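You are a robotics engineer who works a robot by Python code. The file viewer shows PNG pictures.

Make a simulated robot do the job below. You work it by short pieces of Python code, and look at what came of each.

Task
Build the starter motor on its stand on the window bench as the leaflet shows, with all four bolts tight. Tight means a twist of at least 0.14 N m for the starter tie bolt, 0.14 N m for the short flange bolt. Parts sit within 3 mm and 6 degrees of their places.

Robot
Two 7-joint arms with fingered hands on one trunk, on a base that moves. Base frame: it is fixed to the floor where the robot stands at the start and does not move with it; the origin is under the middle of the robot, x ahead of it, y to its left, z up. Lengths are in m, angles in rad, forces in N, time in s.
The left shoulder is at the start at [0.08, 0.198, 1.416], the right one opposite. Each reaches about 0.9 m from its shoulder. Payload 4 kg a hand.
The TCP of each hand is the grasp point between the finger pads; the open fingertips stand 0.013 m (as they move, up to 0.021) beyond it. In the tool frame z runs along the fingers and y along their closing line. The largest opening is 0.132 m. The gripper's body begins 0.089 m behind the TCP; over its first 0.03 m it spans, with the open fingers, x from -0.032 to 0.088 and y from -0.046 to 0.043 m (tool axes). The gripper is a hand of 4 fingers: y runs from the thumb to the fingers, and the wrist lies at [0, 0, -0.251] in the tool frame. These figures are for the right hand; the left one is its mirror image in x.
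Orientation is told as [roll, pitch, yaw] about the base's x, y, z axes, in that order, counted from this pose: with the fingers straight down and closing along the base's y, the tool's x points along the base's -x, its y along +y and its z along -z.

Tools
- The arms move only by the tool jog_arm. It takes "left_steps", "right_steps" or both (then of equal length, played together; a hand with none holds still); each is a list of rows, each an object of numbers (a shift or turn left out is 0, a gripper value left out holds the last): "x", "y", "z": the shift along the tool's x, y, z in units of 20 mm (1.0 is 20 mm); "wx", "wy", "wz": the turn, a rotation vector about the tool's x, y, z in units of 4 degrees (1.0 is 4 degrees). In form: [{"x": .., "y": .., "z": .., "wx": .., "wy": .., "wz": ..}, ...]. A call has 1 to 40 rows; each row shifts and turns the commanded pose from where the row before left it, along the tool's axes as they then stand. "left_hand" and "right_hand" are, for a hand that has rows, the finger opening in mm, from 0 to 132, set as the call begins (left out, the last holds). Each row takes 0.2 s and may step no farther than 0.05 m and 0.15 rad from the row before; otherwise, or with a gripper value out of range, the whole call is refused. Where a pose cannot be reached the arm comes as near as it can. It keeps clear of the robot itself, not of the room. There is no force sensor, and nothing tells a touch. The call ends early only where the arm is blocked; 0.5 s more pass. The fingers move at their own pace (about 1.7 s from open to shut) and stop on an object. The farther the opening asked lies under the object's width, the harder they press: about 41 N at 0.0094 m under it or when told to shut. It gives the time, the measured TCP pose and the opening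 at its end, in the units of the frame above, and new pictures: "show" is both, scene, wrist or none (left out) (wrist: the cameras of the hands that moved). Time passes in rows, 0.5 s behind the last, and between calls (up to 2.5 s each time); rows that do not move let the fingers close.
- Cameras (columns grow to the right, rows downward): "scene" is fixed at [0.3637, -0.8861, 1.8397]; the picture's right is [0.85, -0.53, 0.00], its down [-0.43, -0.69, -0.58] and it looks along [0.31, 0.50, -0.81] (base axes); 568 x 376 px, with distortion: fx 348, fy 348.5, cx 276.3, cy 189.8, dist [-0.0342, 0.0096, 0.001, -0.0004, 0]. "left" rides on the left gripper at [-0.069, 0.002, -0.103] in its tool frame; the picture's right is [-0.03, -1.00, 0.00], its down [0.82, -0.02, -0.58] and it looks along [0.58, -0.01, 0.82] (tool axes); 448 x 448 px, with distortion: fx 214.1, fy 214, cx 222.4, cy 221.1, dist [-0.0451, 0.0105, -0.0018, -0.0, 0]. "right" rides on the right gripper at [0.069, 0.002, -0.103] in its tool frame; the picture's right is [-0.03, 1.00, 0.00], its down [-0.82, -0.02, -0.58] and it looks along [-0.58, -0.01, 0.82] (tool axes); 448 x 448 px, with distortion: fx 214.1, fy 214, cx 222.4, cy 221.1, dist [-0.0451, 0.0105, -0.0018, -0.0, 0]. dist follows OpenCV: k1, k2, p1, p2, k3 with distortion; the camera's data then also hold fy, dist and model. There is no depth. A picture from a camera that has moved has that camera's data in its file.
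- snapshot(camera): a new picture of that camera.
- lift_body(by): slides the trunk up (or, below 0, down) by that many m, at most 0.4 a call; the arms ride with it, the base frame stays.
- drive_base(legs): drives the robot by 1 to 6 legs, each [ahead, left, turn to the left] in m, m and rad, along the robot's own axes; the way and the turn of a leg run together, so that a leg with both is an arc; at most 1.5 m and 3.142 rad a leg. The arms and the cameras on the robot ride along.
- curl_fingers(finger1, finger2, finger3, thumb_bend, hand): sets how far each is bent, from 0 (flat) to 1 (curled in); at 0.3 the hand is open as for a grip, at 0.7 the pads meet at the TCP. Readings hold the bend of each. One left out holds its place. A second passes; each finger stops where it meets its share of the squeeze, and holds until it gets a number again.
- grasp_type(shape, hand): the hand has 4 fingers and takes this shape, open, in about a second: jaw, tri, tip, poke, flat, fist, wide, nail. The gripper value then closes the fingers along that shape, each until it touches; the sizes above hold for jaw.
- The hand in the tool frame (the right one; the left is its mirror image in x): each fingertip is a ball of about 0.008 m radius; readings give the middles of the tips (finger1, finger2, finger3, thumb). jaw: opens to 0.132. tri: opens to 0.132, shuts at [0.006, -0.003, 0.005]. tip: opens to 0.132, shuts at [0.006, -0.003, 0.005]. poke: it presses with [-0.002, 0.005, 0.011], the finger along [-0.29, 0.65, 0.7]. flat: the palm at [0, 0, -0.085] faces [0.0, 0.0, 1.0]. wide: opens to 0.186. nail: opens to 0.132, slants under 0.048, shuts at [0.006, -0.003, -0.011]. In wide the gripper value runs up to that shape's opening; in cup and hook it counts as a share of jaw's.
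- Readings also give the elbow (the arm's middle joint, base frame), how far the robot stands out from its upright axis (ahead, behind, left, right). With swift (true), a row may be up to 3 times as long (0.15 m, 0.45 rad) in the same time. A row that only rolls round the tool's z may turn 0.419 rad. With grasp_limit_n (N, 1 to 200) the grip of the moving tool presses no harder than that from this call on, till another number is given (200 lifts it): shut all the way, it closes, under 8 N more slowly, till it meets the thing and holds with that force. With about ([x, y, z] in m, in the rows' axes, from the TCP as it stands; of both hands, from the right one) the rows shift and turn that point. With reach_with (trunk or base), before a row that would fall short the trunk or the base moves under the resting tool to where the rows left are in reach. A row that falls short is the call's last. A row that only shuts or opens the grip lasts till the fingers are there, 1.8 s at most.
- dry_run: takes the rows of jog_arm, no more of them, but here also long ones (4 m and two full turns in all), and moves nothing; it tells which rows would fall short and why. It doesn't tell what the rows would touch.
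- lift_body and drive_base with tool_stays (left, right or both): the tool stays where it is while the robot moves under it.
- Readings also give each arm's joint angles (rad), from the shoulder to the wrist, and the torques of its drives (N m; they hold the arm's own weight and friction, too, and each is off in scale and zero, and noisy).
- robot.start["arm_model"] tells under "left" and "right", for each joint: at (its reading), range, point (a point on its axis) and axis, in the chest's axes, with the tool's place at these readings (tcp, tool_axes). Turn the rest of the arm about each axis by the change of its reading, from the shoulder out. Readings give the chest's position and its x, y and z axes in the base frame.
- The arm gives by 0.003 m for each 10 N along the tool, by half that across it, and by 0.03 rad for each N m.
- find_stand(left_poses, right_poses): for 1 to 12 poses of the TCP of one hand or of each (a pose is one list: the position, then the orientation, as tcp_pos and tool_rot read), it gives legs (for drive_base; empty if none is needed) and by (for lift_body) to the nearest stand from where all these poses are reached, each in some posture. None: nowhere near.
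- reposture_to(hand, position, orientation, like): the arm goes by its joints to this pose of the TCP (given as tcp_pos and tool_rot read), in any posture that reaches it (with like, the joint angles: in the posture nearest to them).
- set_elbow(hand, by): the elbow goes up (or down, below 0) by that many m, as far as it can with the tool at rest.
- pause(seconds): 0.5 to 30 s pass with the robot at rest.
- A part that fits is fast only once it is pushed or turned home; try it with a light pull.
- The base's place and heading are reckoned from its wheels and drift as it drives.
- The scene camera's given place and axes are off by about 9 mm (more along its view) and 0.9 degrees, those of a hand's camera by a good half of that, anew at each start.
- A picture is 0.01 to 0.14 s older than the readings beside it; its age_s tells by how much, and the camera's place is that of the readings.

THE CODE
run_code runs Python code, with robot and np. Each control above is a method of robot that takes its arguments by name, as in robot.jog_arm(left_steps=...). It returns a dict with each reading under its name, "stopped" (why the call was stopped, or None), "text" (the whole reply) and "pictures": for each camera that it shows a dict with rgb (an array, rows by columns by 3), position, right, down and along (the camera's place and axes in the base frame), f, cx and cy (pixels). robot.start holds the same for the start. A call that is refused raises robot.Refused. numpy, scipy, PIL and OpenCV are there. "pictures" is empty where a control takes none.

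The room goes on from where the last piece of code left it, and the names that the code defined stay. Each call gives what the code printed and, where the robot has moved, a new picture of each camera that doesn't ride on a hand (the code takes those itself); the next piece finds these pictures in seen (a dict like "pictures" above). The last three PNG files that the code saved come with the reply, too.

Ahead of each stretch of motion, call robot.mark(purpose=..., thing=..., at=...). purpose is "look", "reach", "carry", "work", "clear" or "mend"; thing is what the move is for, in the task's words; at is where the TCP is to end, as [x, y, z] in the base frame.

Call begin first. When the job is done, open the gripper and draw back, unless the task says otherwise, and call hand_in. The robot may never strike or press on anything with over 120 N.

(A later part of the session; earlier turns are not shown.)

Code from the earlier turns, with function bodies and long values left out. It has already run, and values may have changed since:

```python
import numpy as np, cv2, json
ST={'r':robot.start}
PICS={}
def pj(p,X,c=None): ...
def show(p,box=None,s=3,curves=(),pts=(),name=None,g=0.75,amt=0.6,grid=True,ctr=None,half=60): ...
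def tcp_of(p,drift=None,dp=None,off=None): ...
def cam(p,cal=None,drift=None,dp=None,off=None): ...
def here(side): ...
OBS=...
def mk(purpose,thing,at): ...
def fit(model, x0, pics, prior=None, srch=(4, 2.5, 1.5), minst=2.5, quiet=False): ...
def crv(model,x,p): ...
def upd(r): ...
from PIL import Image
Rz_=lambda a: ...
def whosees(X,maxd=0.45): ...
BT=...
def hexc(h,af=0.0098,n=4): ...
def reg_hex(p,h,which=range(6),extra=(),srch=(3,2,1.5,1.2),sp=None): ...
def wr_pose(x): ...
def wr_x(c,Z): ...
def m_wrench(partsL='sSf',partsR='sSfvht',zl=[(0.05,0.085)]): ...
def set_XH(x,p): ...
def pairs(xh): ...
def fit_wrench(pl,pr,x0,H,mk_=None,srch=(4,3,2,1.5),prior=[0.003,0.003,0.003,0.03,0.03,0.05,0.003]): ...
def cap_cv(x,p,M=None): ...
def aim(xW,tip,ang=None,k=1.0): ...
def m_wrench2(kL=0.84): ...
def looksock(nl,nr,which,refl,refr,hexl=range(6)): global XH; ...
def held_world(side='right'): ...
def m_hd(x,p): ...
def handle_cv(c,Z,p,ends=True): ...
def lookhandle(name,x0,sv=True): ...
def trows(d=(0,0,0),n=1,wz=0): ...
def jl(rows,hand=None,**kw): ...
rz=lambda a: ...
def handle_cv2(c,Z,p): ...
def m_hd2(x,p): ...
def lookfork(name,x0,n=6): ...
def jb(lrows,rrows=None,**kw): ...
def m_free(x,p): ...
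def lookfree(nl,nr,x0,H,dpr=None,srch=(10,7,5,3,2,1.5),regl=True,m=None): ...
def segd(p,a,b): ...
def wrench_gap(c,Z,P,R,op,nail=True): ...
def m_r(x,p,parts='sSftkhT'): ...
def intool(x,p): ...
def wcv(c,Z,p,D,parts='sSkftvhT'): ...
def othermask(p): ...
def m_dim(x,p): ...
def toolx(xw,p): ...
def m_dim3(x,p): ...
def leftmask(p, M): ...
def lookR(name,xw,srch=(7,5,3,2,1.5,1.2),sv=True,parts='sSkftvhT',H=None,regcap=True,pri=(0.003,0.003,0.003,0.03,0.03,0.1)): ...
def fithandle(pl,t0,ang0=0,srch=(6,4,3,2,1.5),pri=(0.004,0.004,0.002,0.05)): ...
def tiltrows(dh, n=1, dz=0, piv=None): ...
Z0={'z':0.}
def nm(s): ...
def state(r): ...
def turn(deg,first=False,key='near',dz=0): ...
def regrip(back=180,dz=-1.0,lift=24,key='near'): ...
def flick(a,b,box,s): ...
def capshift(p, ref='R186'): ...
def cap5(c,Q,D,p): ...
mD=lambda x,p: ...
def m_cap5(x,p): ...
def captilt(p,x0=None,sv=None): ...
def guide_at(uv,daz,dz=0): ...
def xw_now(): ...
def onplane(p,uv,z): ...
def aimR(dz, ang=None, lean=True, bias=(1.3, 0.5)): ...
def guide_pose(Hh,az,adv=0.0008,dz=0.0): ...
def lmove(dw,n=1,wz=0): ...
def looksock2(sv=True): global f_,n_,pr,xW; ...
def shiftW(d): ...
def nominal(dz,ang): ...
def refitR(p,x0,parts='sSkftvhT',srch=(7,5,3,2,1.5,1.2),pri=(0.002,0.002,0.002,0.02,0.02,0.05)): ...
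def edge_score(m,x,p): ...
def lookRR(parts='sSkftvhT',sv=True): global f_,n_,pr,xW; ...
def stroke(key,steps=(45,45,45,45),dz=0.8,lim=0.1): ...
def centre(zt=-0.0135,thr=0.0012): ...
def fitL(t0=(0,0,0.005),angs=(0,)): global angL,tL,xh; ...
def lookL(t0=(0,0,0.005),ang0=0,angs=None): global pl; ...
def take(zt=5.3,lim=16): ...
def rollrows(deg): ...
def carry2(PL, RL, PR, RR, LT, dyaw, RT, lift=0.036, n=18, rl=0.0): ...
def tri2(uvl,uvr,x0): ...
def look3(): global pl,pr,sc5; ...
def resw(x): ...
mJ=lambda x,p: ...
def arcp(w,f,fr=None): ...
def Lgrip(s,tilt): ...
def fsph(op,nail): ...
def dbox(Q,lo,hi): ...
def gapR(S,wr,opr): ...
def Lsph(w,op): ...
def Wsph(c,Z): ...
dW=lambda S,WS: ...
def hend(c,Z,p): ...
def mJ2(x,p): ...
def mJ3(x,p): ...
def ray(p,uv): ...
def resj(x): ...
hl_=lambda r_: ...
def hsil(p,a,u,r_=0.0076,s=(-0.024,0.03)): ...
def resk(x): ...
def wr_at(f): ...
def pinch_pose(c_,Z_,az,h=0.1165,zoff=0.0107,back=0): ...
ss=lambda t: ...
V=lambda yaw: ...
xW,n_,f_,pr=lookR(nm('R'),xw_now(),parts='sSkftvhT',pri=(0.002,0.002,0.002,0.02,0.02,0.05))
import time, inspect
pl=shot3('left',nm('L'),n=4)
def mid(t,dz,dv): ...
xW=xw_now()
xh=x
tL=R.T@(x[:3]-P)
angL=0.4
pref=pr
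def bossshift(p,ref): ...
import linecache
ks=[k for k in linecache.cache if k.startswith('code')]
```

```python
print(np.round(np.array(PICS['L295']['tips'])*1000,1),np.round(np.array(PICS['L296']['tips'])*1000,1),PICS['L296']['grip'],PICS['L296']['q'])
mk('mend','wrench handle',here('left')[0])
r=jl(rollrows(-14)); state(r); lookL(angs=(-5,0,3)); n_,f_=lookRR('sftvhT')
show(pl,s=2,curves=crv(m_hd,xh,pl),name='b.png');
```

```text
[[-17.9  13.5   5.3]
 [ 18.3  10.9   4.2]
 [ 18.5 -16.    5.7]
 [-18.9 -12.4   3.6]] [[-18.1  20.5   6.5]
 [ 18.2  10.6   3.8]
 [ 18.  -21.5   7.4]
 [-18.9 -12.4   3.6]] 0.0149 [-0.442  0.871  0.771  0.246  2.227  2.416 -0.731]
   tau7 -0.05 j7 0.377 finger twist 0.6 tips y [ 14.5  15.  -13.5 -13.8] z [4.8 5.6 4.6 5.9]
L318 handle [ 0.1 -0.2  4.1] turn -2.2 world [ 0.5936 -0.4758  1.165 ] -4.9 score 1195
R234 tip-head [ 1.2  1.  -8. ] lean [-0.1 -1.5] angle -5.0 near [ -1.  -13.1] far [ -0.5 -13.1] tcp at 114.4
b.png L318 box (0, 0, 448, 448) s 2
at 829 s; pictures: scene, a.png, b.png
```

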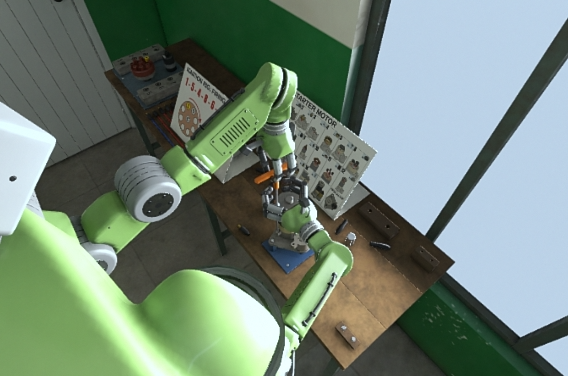

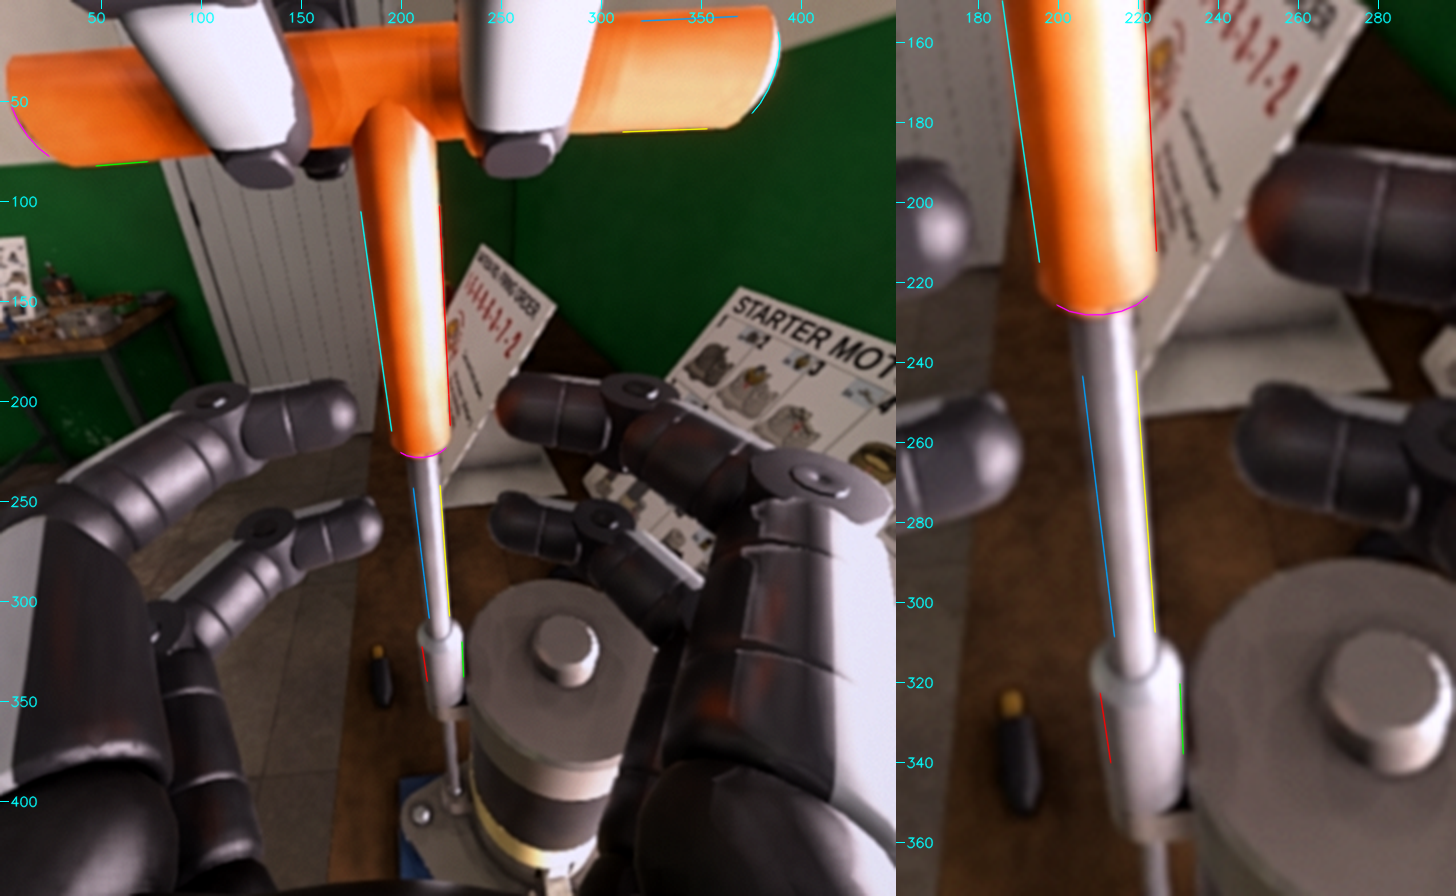

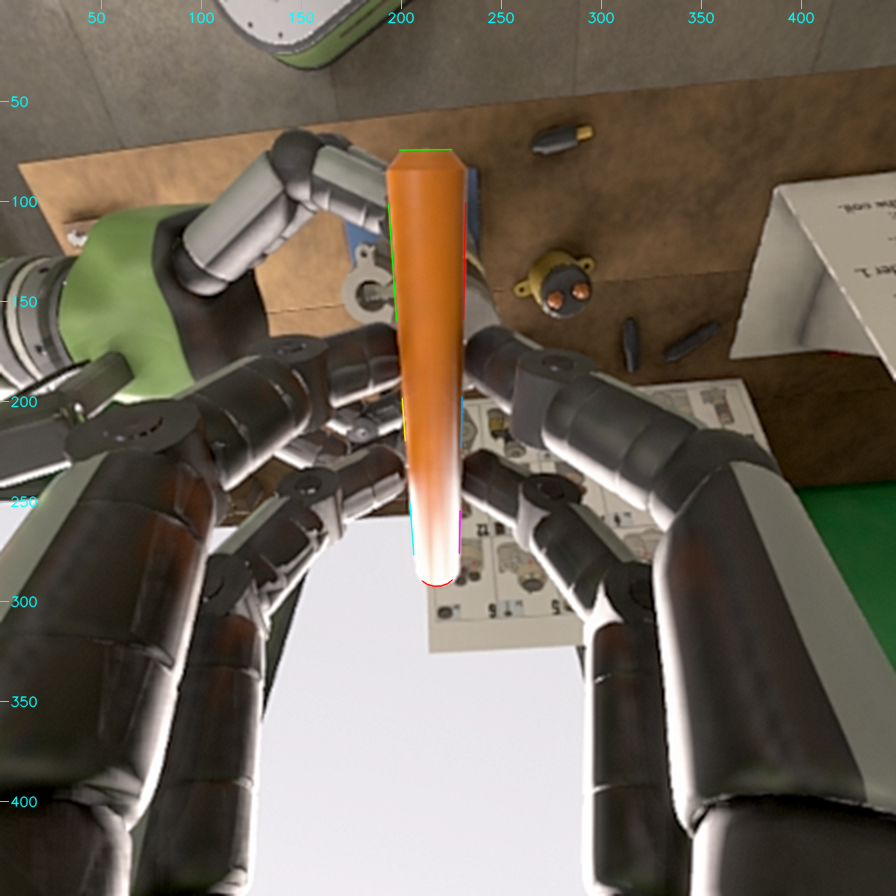

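```python
def taus(n=4):
    v=[]
    for i in range(n):
        r=upd(robot.pause(seconds=0.5)); v.append(r['left_joint torques'])
    v=np.array(v); print('tau7',v[:,6],'mean',v[:,6].mean().round(3)); return v
v=taus(4); print(v); state(ST['r'])
```

```text
tau7 [0.05 0.03 0.01 0.02] mean 0.028
[[-0.37 20.46 14.87  5.31  0.04 -0.21  0.05]
 [-0.15 20.9  14.79  5.07  0.05 -0.04  0.03]
 [-0.13 20.45 13.83  4.7   0.01 -0.02  0.01]
 [-0.12 19.36 14.07  4.96  0.04 -0.16  0.02]]
   tau7 0.02 j7 0.375 finger twist -0.9 tips y [ 15.1  15.  -14.8 -13.8] z [5.  5.6 5.8 5.9]
at 831 s; pictures: scene
```

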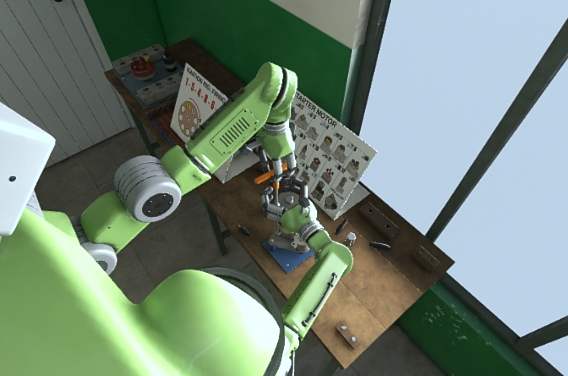

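```python
r=upd(robot.jog_arm(right_steps=[Z0],right_hand=0,grasp_limit_n=9)); tp=np.array(r['right_fingertips']); print('right tips',(tp[:,1]*1000).round(1),(tp[:,2]*1000).round(1))
assert tp[0,1]-tp[3,1]>0.021 and tp[1,1]-tp[2,1]>0.016,'right missed'
r=jl([Z0]+trows((0,0,-0.9),1,wz=-2.0),hand=22); lookL(); state(r); n_,f_=lookRR('sftvhT')
```

```text
right tips [ 10.9   8.2 -11.  -15.3] [-11.5 -10.2 -11.2 -11.2]
L319 handle [ 0.5 -0.4  5.5] turn -1.8 world [ 0.5941 -0.4766  1.1646] -3.9 score 1260
   tau7 0.11 j7 0.396 finger twist -0.6 tips y [ 18.9  18.6 -19.6 -19.2] z [5.1 5.7 5.1 6.5]
R235 tip-head [ 1.8  1.1 -7.8] lean [-0.1 -1.5] angle -4.0 near [ -0.7 -13.3] far [ -0.2 -13.4] tcp at 114.5
at 834 s; pictures: scene, a.png
```

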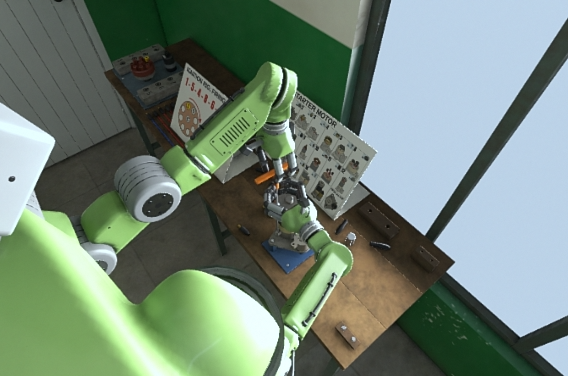

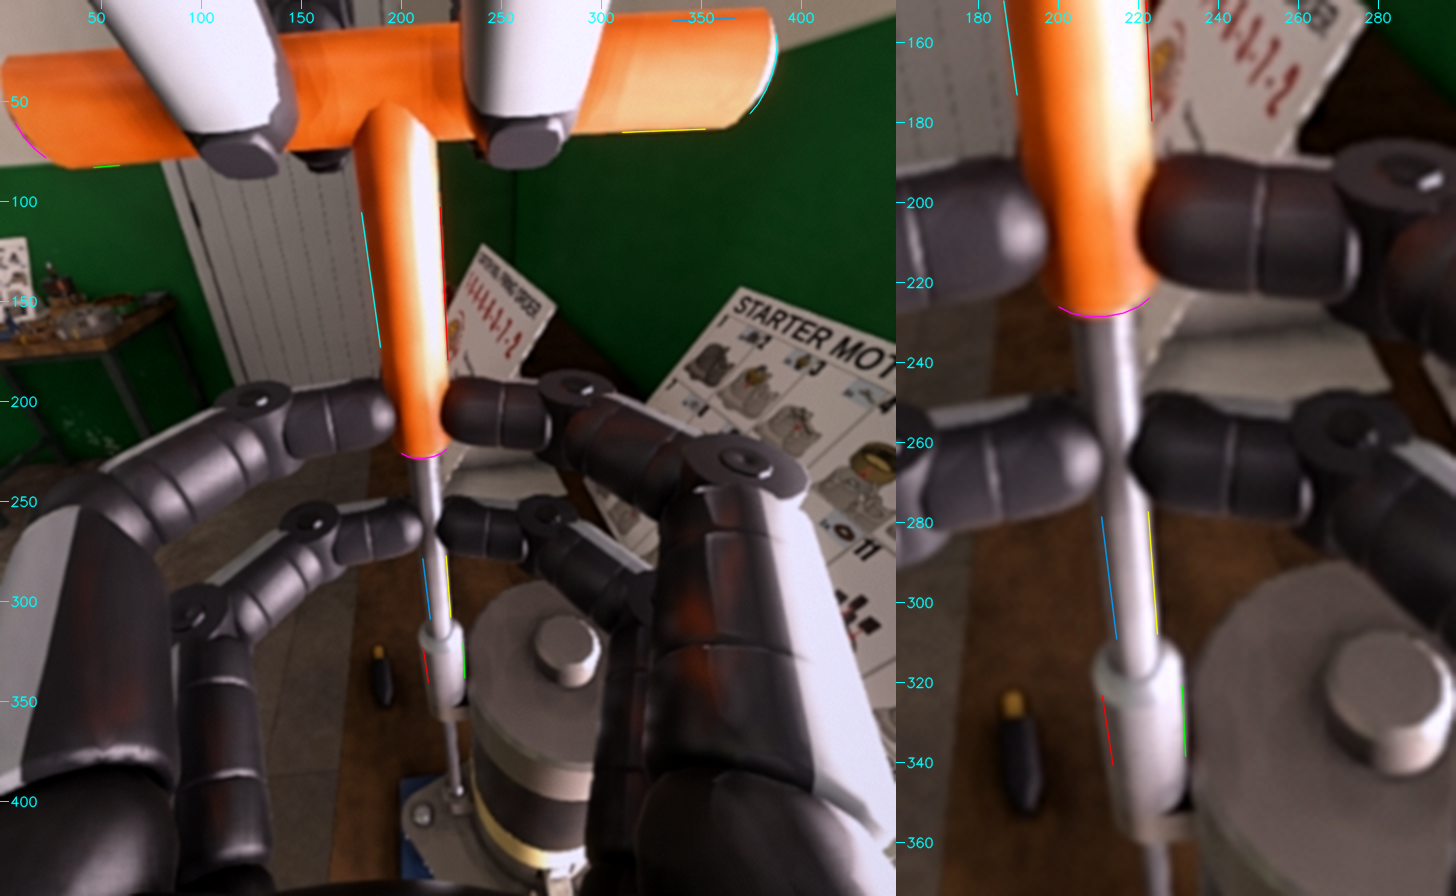

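```python
r=jl([Z0],hand=11.0,grasp_limit_n=22); state(r); lookL()
assert abs(tL[2]-0.005)<0.0015
mk('work','near starter tie bolt',here('left')[0])
tau,tw=turn(30,True); lookL(angs=(-4,-9,-14)); v=taus(1); n_,f_=lookRR('sSkftv'); print(bossshift(pr,pref)); show(pl,s=2,curves=crv(m_hd,xh,pl),name='b.png');
```

```text
tau7 0.07 j7 0.398 finger twist -3.0 tips y [ 13.7  11.7 -13.7 -11.9] z [3.6 4.  4.3 3.4]
L320 handle [ 0.4 -0.2  4.6] turn -1.6 world [ 0.595  -0.4765  1.1647] -4.0 score 1192
turned 1511.0    tau7 -0.08 j7 -0.084 finger twist -3.8 tips y [ 13.7  11.2 -13.4 -11.1] z [5.  4.  3.9 3.6]
L321 handle [ 0.2 -0.2  5.1] turn -5.3 world [ 0.5952 -0.4758  1.1645] -29.7 score 1134
tau7 [-0.11] mean -0.11
R236 tip-head [ 1.4  1.7 -7.7] lean [-0.  -1.5] angle -29.7 near [ -0.6 -12.1] far [ -0.2 -12.2] tcp at 114.6
[-0.2  0. ]
b.png L321 box (0, 0, 448, 448) s 2
at 838 s; pictures: scene, a.png, b.png
```

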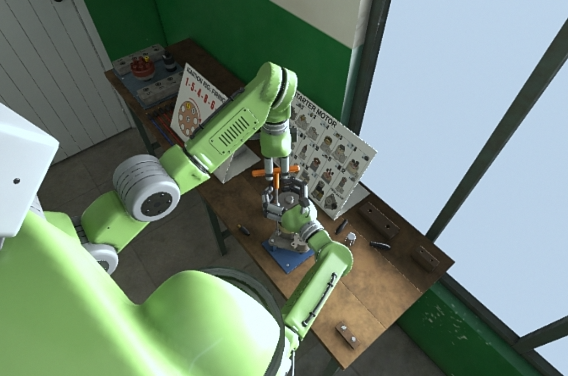

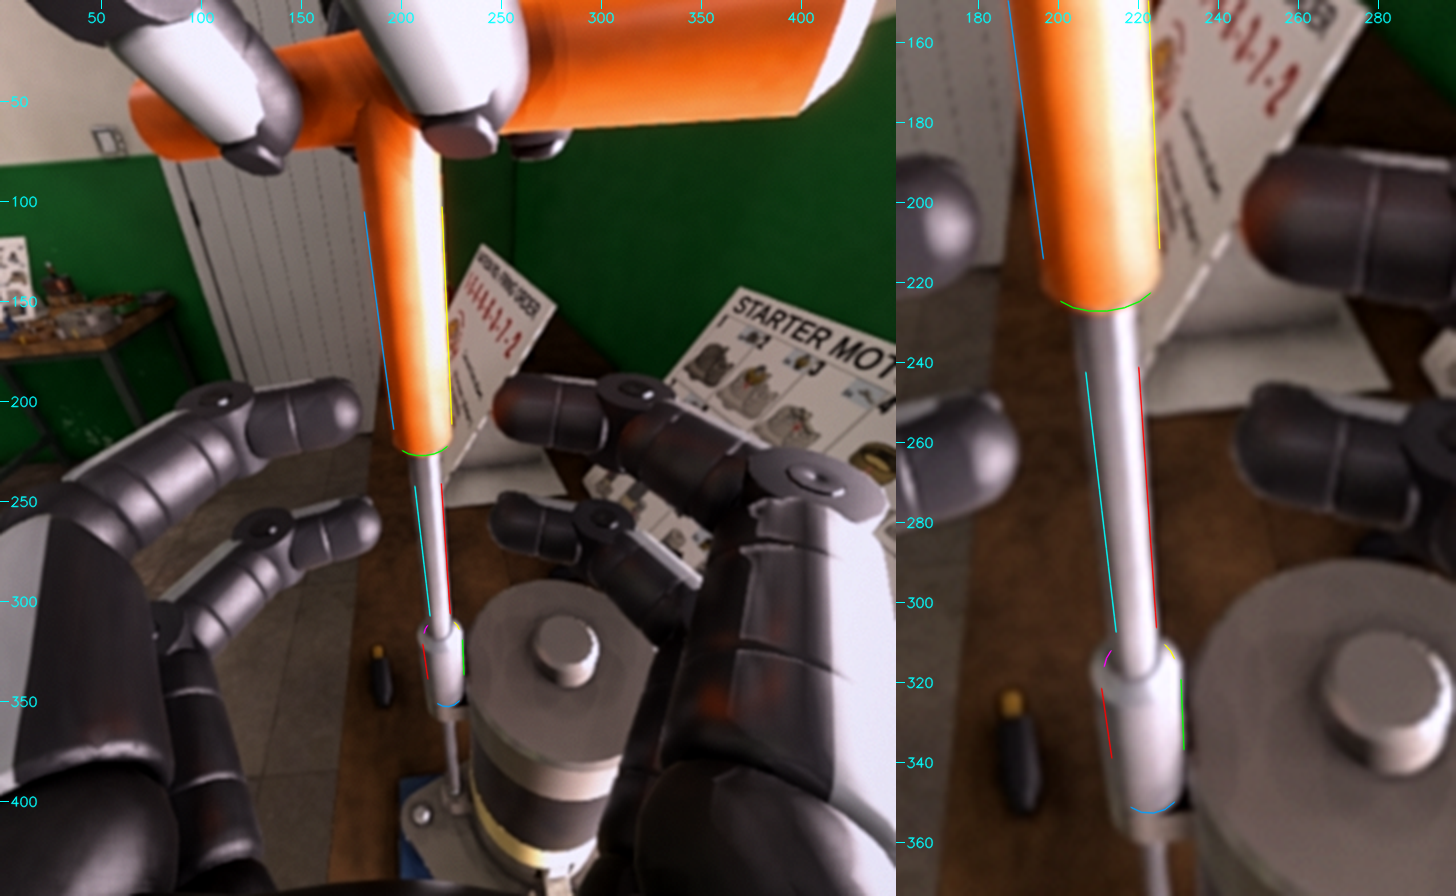

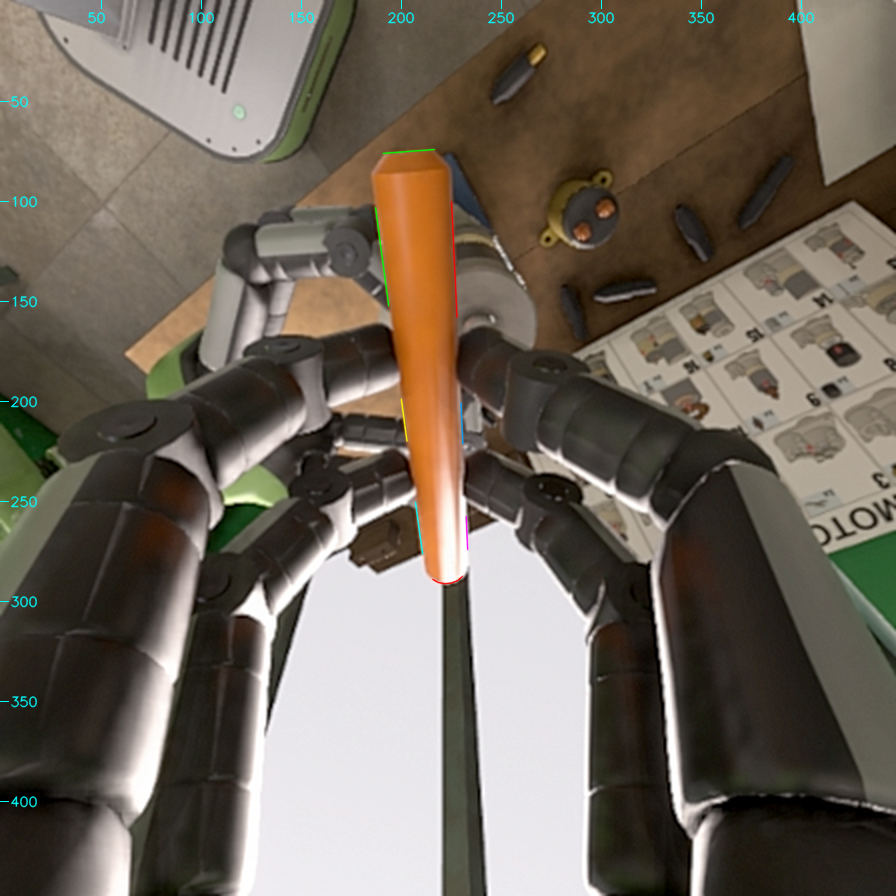

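```python
tau,tw=turn(35); lookL(angs=(-4,-9,-14)); v=taus(1); n_,f_=lookRR('sSkftv'); print(bossshift(pr,pref)); show(pl,s=2,curves=crv(m_hd,xh,pl),name='b.png');
```

```text
turned 1546.0    tau7 -0.16 j7 -0.723 finger twist -8.5 tips y [ 16.8  11.2 -16.  -10.9] z [4.8 4.  4.8 3.3]
L322 handle [ 3.8 -0.5  8.9] turn -9.0 world [ 0.5963 -0.4798  1.1622] -61.0 score 1208
tau7 [-0.1] mean -0.1
R237 tip-head [ 1.2  1.9 -7.8] lean [ 0.  -1.5] angle -61.0 near [ -0.5 -11.6] far [ -0.1 -11.8] tcp at 115.0
[-0.2  0.1]
b.png L322 box (0, 0, 448, 448) s 2
at 840 s; pictures: scene, a.png, b.png
```

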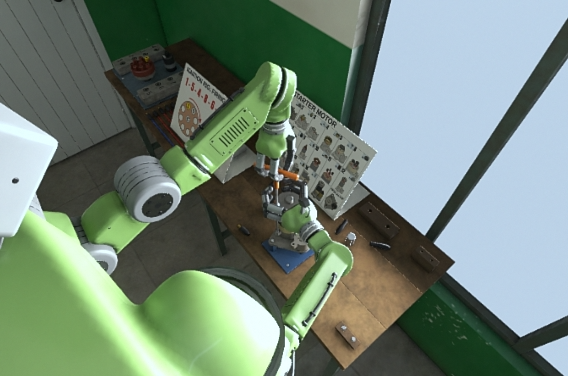

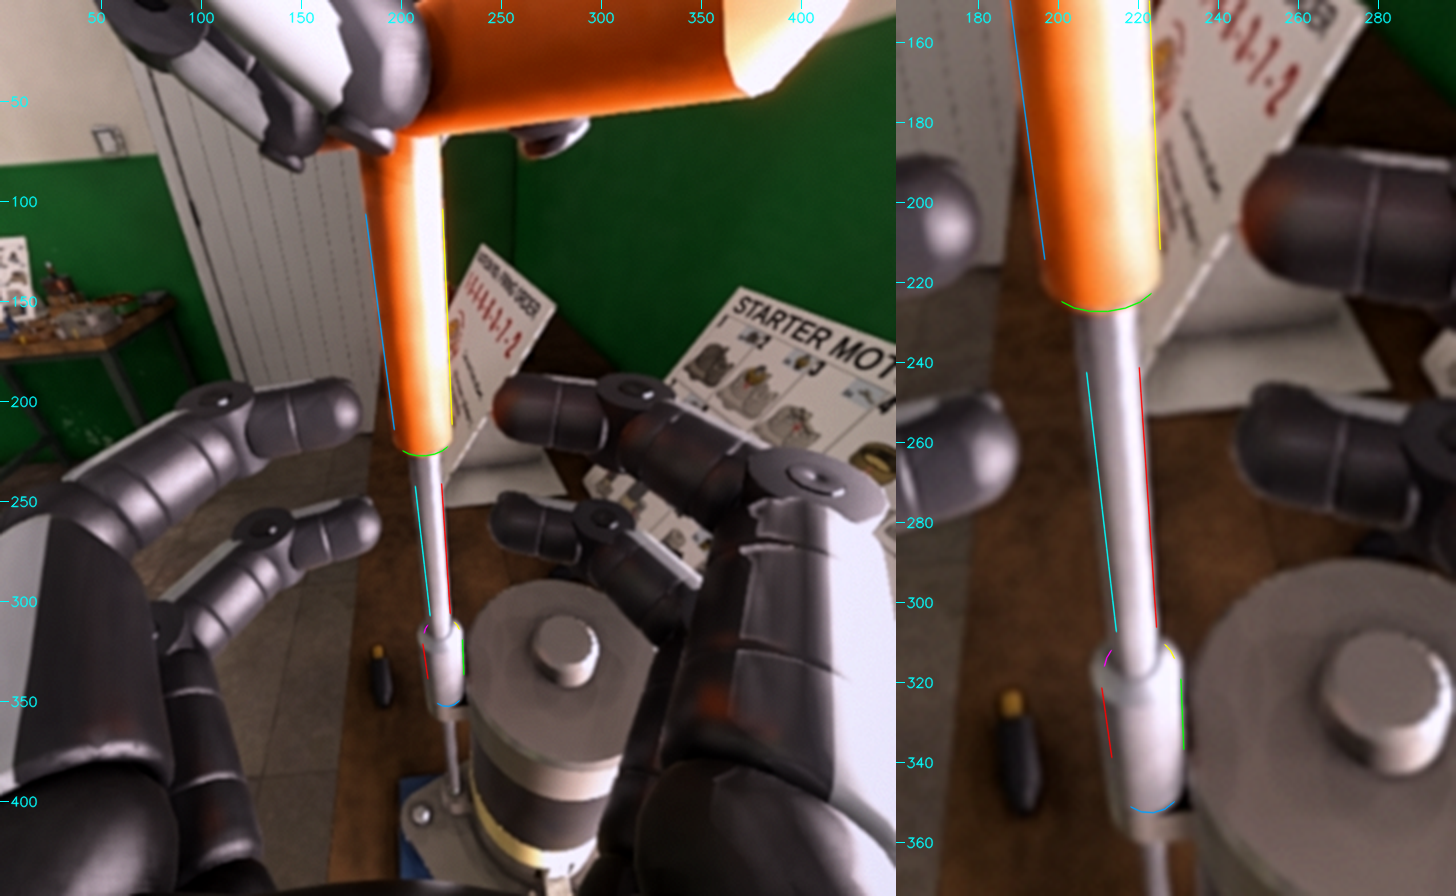

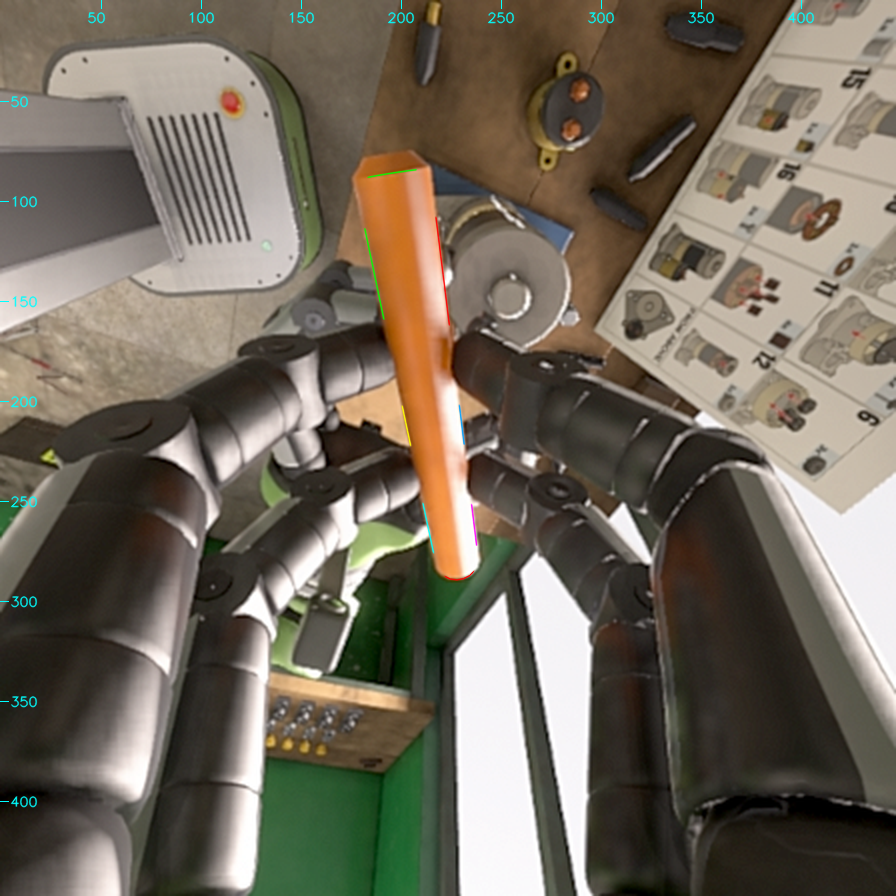

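```python
def fithd(t0,a0,srch=(3,2,1.5)):
    global xh,tL,angL
    P,R=tcp_of(pl)
    xh=fit(m_hd,np.r_[P+R@np.array(t0),np.arctan2(R[1,0],R[0,0])-np.radians(a0)],[pl],prior=(0.004,0.004,0.002,0.06),srch=srch,quiet=True)
    tL=R.T@(xh[:3]-P); a=R.T@Rz_(xh[3])[:,0]; angL=np.degrees(np.arctan(a[1]/a[0])); print((tL*1000).round(1),angL.round(1),xh[:3].round(4),np.degrees(xh[3]).round(1),round(edge_score(m_hd,xh,pl)))
fithd((0,0,0.006),-9); show(pl,box=(160,60,270,300),s=4,curves=crv(m_hd,xh,pl),name='b.png'); print(here('left')[0])
for n in ('plunger','solenoid','bolt1','bolt2','ear1b','ear2','hear1','hear2'): print(n,OBS.get(n))
print(list(OBS)); print(BT)
```

```text
[ 0.2 -0.1  6.4] -9.2 [ 0.5947 -0.4766  1.1646] -60.9 1143
b.png L322 box (160, 60, 270, 300) s 4
[ 0.5945 -0.4764  1.1706]
plunger ('cyl', 0.81, -0.625, 0.015, 0.805)
solenoid ('cyl', 0.665, -0.355, 0.028, 0.86)
bolt1 ('cyl', 0.594, -0.4752, 0.0035, 0.99)
bolt2 ('cyl', 0.6896, -0.4752, 0.0035, 0.99)
ear1b ('box', array([ 0.596 , -0.4752,  0.978 ]), array([[1., 0., 0.],
       [0., 1., 0.],
       [0., 0., 1.]]), array([0.0105, 0.008 , 0.016 ]))
ear2 ('box', array([ 0.688 , -0.4752,  0.978 ]), array([[1., 0., 0.],
       [0., 1., 0.],
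       [0., 0., 1.]]), array([0.0105, 0.008 , 0.016 ]))
hear1 ('cyl', 0.5942, -0.4751, 0.008, 0.8627)
hear2 ('cyl', 0.6897, -0.4753, 0.008, 0.8627)
['leaflet', 'card', 'wall', 'motor', 'boss', 'solenoid', 'plunger', 'rig', 'bench', 'comm', 'ear2', 'hear1', 'ear1b', 'bolt1', 'bolt2', 'hear2']
{'near': array([ 0.594, -0.475,  0.979]), 'far': array([ 0.6896, -0.475 ,  0.979 ]), 's-': array([ 0.6049, -0.543 ,  0.874 ]), 's+': array([ 0.6787, -0.543 ,  0.874 ])}
at 840 s; pictures: b.png
```

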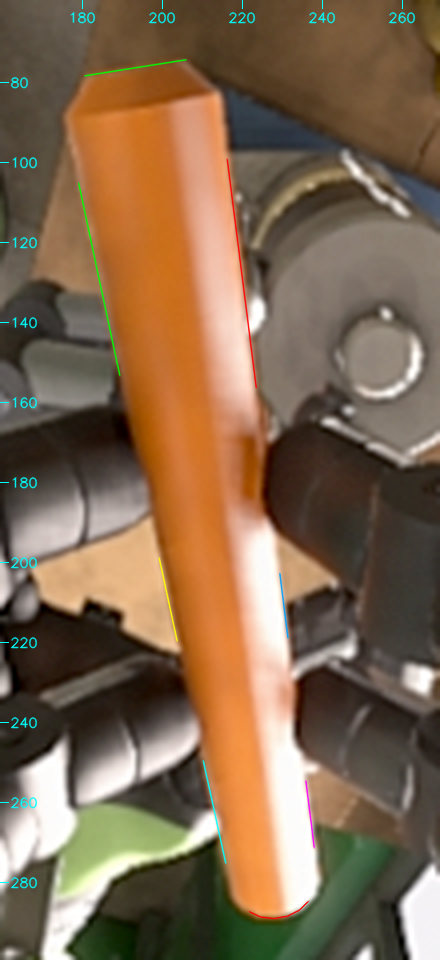

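```python
v=taus(3); lookL(t0=(0,0,0.0064),angs=(-9,)); fithd((0,0,0.0064),-9); state(ST['r'])
```

```text
tau7 [-0.13 -0.18 -0.13] mean -0.147
L323 handle [ 3.7 -0.4  8.3] turn -8.7 world [ 0.5962 -0.4797  1.1624] -61.2 score 1186
[ 0.2 -0.1  5.9] -8.8 [ 0.5946 -0.4765  1.1648] -61.0 1153
   tau7 -0.13 j7 -0.717 finger twist -8.3 tips y [ 16.3  11.  -16.  -10.8] z [4.8 3.9 4.8 4.5]
at 841 s; pictures: scene
```

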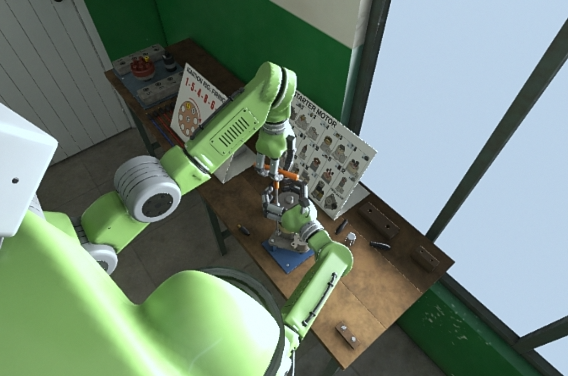

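```python
mk('clear','wrench off the near starter tie bolt',here('left')[0]+[0,0,0.02])
r=jl(rollrows(-16)); state(r); lookL(t0=(0,0,0.0058),angs=(0,)); fithd((0,0,0.0058),0); n_,f_=lookRR('sSkftvhT')
```

```text
tau7 0.06 j7 -0.501 finger twist -1.1 tips y [ 13.8  12.8 -12.6 -12.2] z [3.8 5.6 3.9 4.2]
L324 handle [ 0.1 -0.   4.6] turn -1.9 world [ 0.5946 -0.4771  1.167 ] -52.4 score 1219
[0.1 0.  4.6] -1.9 [ 0.5946 -0.4771  1.1671] -52.4 1219
R238 tip-head [ 1.3  1.2 -5.4] lean [-0.1 -1.7] angle -52.1 near [ -0.2 -12.3] far [  0.2 -12.3] tcp at 112.8
at 842 s; pictures: scene, a.png
```

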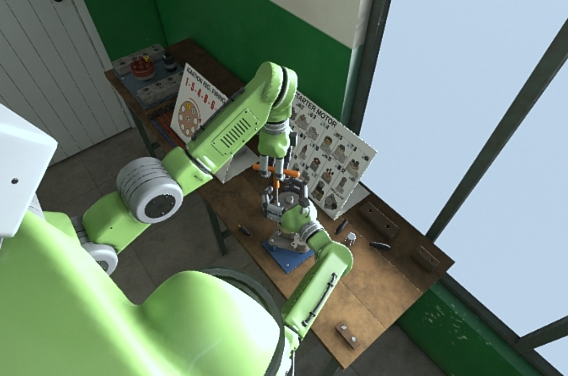

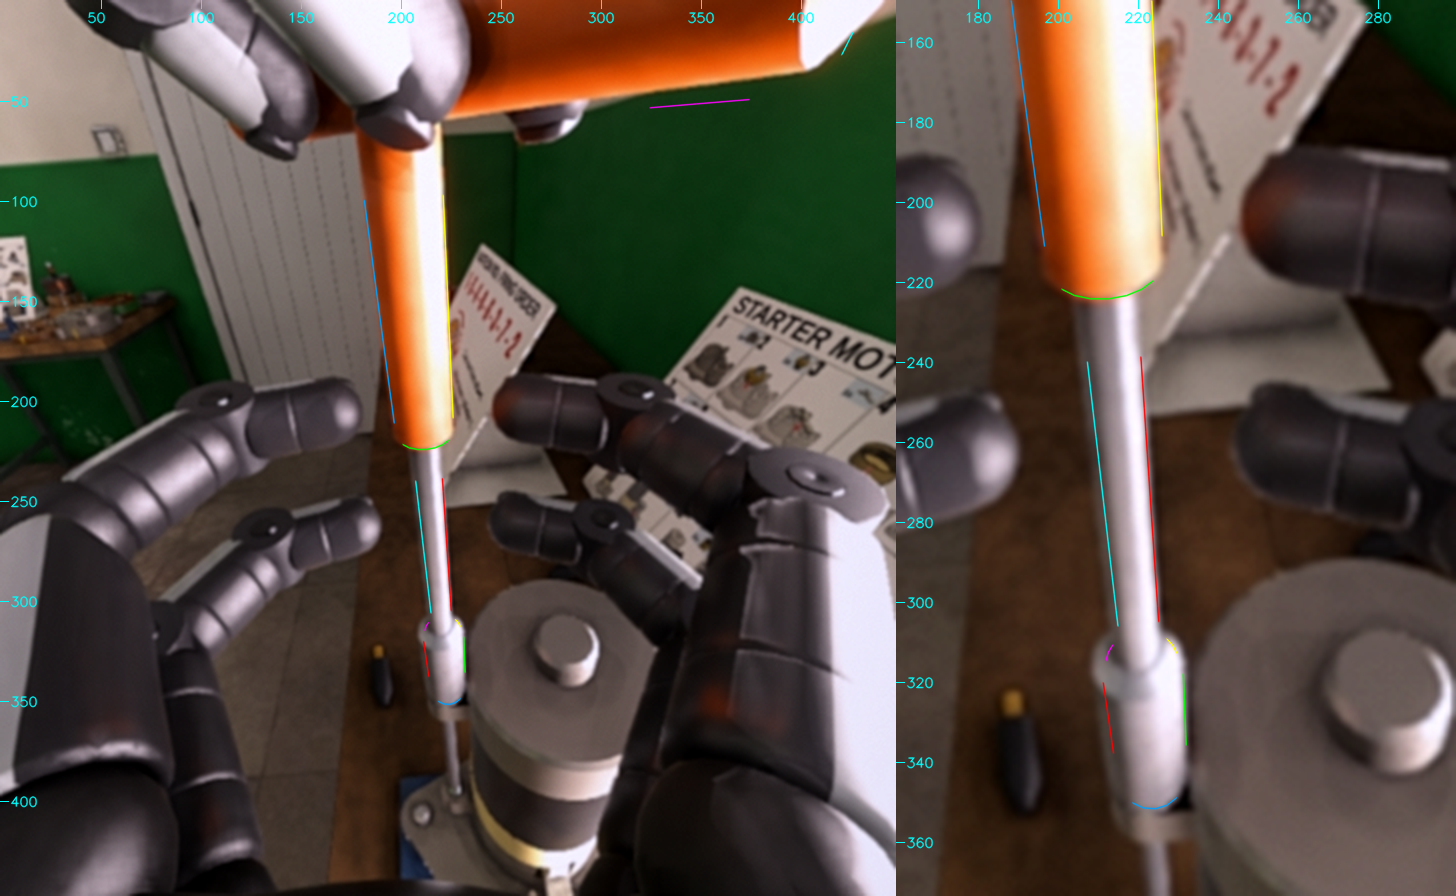

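```python
r=lmove((0,0,12),3); state(r); lookL(t0=(0,0,0.0046),angs=(-2,)); fithd((0,0,0.0046),-2); xW[2]+=0.012; n_,f_=lookRR('sSkftv'); print(here('left')[0])
```

```text
tau7 0.06 j7 -0.525 finger twist -1.0 tips y [ 12.9  12.1 -12.6 -12.1] z [3.1 4.1 3.9 3.7]
L325 handle [ 0.2 -0.1  3.7] turn -1.4 world [ 0.5941 -0.4759  1.1787] -53.0 score 1236
[ 0.2 -0.1  3.7] -1.5 [ 0.5941 -0.4759  1.1787] -53.0 1236
R239 tip-head [2.6 2.4 6.3] lean [-0.6 -1.8] angle -53.0 near [ -0.3 -11.3] far [  0.5 -11.1] tcp at 101.1
[ 0.5939 -0.4759  1.1824]
at 843 s; pictures: scene, a.png
```

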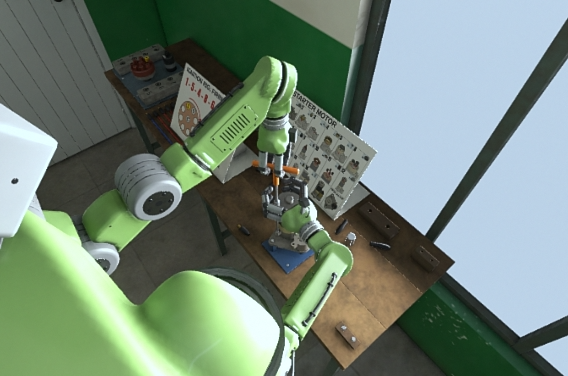

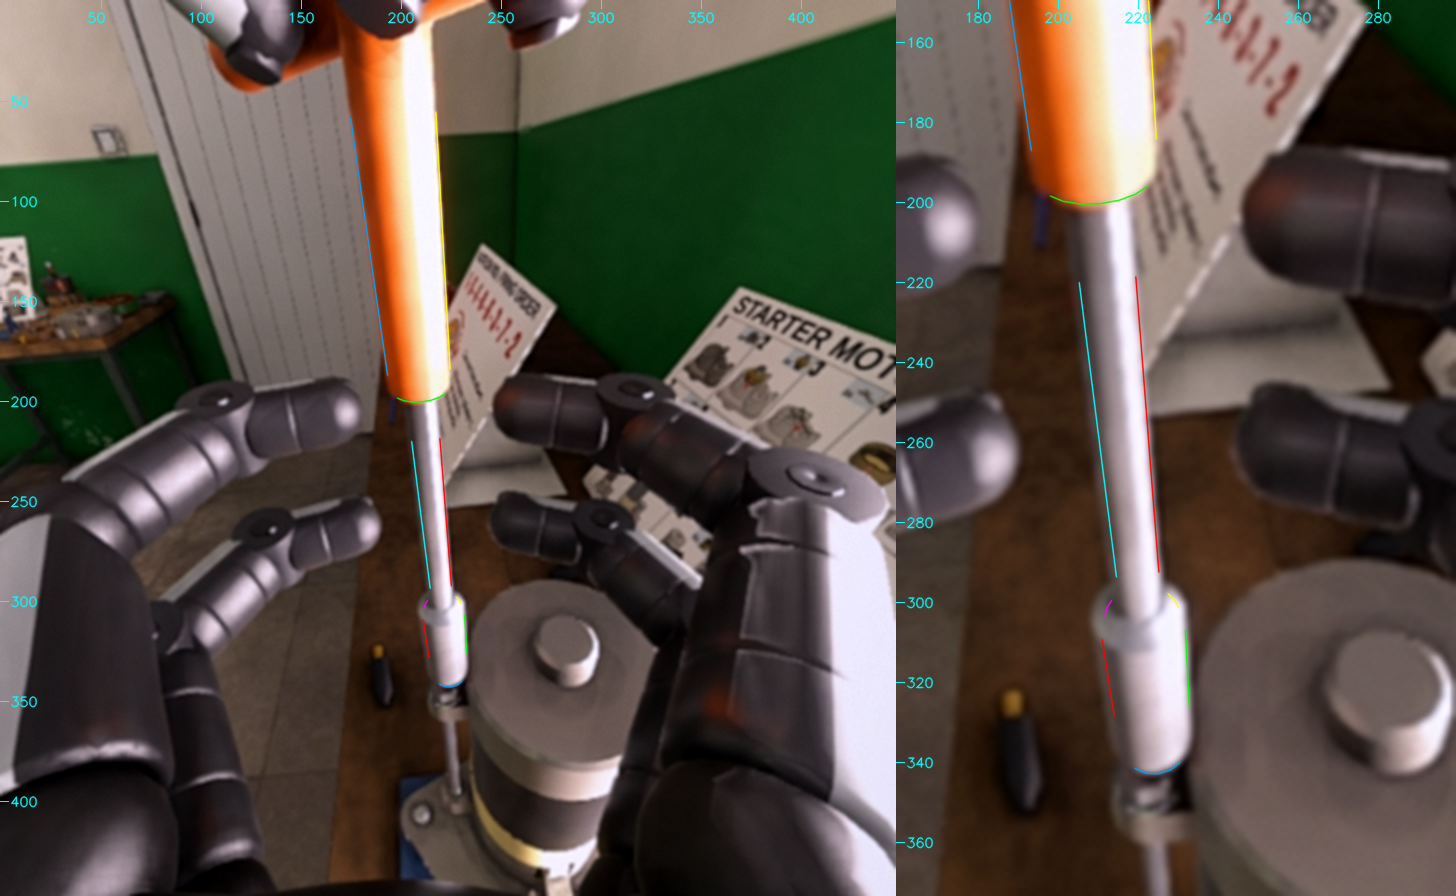

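```python
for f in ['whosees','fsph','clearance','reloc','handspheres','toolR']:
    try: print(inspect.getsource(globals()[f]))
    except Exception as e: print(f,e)
o=OBS['leaflet']; 
def leafpt(a,b): return o[1]+o[2]@np.array([0,a,b])   # a: along v, b: up
for nm_,X in (('s14',leafpt(0.10,-0.105)),('s16',leafpt(-0.04,-0.105))):
    c=[]
    for n,p in PICS.items():
        if p.get('side') not in('left','right'): continue
        try:
            C=cam(p); uv=pj(p,X)[0]; P0=C[0]
        except Exception as e: continue
        d=np.linalg.norm(X-P0); cs=abs((X-P0)@o[2][:,0])/d
        if 30<uv[0]<418 and 30<uv[1]<418 and (X-P0)@ray(p,(224,224))[1]>0 and p['mask'][int(uv[1]),int(uv[0])]>0: c.append((round(d/np.sqrt(cs),3),n,uv.round()))
    print(nm_,sorted(c,key=lambda k:k[0])[:10])
```

```text
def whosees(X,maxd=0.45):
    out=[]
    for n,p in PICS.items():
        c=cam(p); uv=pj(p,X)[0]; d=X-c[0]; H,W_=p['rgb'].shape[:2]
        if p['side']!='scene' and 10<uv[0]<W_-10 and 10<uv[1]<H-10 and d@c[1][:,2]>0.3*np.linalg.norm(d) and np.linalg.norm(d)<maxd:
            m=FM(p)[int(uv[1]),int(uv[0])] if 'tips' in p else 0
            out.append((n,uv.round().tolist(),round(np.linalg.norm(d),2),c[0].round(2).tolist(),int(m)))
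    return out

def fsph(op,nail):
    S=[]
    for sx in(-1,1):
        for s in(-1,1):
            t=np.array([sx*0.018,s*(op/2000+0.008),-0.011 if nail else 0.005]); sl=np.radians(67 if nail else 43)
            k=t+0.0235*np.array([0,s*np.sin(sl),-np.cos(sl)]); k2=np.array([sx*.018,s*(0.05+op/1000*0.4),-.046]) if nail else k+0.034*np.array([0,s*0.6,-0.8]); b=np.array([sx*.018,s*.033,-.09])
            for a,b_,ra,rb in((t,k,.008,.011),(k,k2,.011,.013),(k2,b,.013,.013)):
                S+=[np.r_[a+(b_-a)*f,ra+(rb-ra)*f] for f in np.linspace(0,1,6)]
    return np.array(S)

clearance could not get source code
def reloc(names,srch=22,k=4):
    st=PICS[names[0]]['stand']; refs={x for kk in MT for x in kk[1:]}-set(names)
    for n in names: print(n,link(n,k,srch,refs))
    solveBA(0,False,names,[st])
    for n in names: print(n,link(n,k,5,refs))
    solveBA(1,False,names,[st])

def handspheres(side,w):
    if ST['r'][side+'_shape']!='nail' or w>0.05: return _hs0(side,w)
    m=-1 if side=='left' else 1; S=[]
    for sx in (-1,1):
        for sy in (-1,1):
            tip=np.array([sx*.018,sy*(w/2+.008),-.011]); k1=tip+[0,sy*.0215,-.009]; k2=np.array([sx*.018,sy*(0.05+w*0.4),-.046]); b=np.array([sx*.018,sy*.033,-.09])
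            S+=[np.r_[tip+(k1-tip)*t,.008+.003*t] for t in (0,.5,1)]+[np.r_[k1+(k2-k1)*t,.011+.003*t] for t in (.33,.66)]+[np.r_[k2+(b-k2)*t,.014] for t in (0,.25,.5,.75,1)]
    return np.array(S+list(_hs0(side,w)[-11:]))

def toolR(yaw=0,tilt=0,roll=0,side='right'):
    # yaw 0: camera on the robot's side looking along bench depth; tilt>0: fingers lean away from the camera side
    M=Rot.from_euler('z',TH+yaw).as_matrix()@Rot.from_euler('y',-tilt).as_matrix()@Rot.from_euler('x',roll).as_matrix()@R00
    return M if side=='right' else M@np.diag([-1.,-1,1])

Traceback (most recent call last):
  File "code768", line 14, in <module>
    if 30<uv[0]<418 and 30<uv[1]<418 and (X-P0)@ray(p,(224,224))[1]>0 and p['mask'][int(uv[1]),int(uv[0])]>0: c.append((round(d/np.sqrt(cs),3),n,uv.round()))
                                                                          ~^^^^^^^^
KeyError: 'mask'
at 843 s; pictures: none, as the robot has not moved
```

```python
for nm_,X in (('s14',leafpt(0.10,-0.105)),('s16',leafpt(-0.04,-0.105))):
    c=[k for k in whosees(X,0.42) if k[4]==0]; c.sort(key=lambda k:k[2]); print(nm_,c[:14])
```

```text
s14 [('A3', [203.0, 89.0], np.float64(0.19), [0.74, -0.2, 0.97], 0), ('A2', [330.0, 105.0], np.float64(0.22), [0.73, -0.3, 0.97], 0), ('L107', [148.0, 393.0], np.float64(0.27), [0.91, 0.03, 0.87], 0), ('L108', [146.0, 412.0], np.float64(0.27), [0.91, 0.04, 0.86], 0), ('L109', [146.0, 412.0], np.float64(0.27), [0.91, 0.04, 0.86], 0), ('L110', [149.0, 390.0], np.float64(0.27), [0.91, 0.04, 0.87], 0), ('L106', [152.0, 331.0], np.float64(0.29), [0.9, 0.04, 0.93], 0), ('L147', [419.0, 26.0], np.float64(0.34), [0.64, -0.26, 1.08], 0), ('L148', [417.0, 26.0], np.float64(0.34), [0.64, -0.26, 1.08], 0), ('L149', [417.0, 26.0], np.float64(0.34), [0.64, -0.26,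 1.08], 0), ('L150', [417.0, 26.0], np.float64(0.34), [0.64, -0.26, 1.08], 0), ('L151', [416.0, 26.0], np.float64(0.34), [0.64, -0.26, 1.08], 0), ('L152', [417.0, 26.0], np.float64(0.34), [0.64, -0.26, 1.08], 0), ('L153', [418.0, 24.0], np.float64(0.34), [0.64, -0.26, 1.08], 0)]
s16 [('A2', [157.0, 98.0], np.float64(0.2), [0.73, -0.3, 0.97], 0), ('A1', [316.0, 100.0], np.float64(0.21), [0.73, -0.43, 0.97], 0), ('A3', [22.0, 85.0], np.float64(0.25), [0.74, -0.2, 0.97], 0), ('L91', [284.0, 84.0], np.float64(0.28), [0.77, -0.23, 1.05], 0), ('L92', [284.0, 85.0], np.float64(0.28), [0.77, -0.23, 1.05], 0), ('L93', [283.0, 85.0], np.float64(0.28), [0.77, -0.23, 1.05], 0), ('L105', [226.0, 115.0], np.float64(0.29), [0.83, -0.19, 1.05], 0), ('L17', [388.0, 273.0], np.float64(0.32), [0.57, -0.43, 0.97], 0), ('L18', [420.0, 170.0], np.float64(0.32), [0.61, -0.4, 1.02], 0), ('R133', [86.0, 11.0], np.float64(0.32), [0.78, -0.48, 1.08], 0), ('L16', [383.0, 267.0], np.float64(0.33), [0.57, -0.43, 0.98], 0), ('L49', [290.0, 313.0], np.float64(0.33), [0.58, -0.48, 0.98], 0), ('L50', [290.0, 312.0], np.float64(0.33), [0.59, -0.48, 0.98], 0), ('L51', [290.0, 312.0], np.float64(0.33), [0.59, -0.48, 0.98], 0)]
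at 843 s; pictures: none, as the robot has not moved
```

```python
def rect(p,a0,a1,b0,b1,s=9000):
    A,B=np.meshgrid(np.arange(a0,a1,-1/s),np.arange(b0,b1,-1/s)); o=OBS['leaflet']
    X=o[1]+np.c_[np.zeros(A.size),A.ravel(),B.ravel()]@o[2].T; uv=pj(p,X).reshape(*A.shape,2).astype(np.float32)
    im=cv2.remap(p['rgb'],uv[...,0],uv[...,1],cv2.INTER_CUBIC).astype(float); im=255*(im/np.percentile(im,99)).clip(0,1)**0.9
    return im.astype(np.uint8)
Image.fromarray(rect(PICS['A2'],0.15,-0.07,-0.06,-0.155,8500)).save('a.png')
Image.fromarray(rect(PICS['A1'],0.0,-0.215,-0.06,-0.155,8500)).save('b.png')
Image.fromarray(rect(PICS['A3'],0.215,0.0,-0.06,-0.155,8500)).save('c.png')
```

```text
at 843 s; pictures: a.png, b.png, c.png
```

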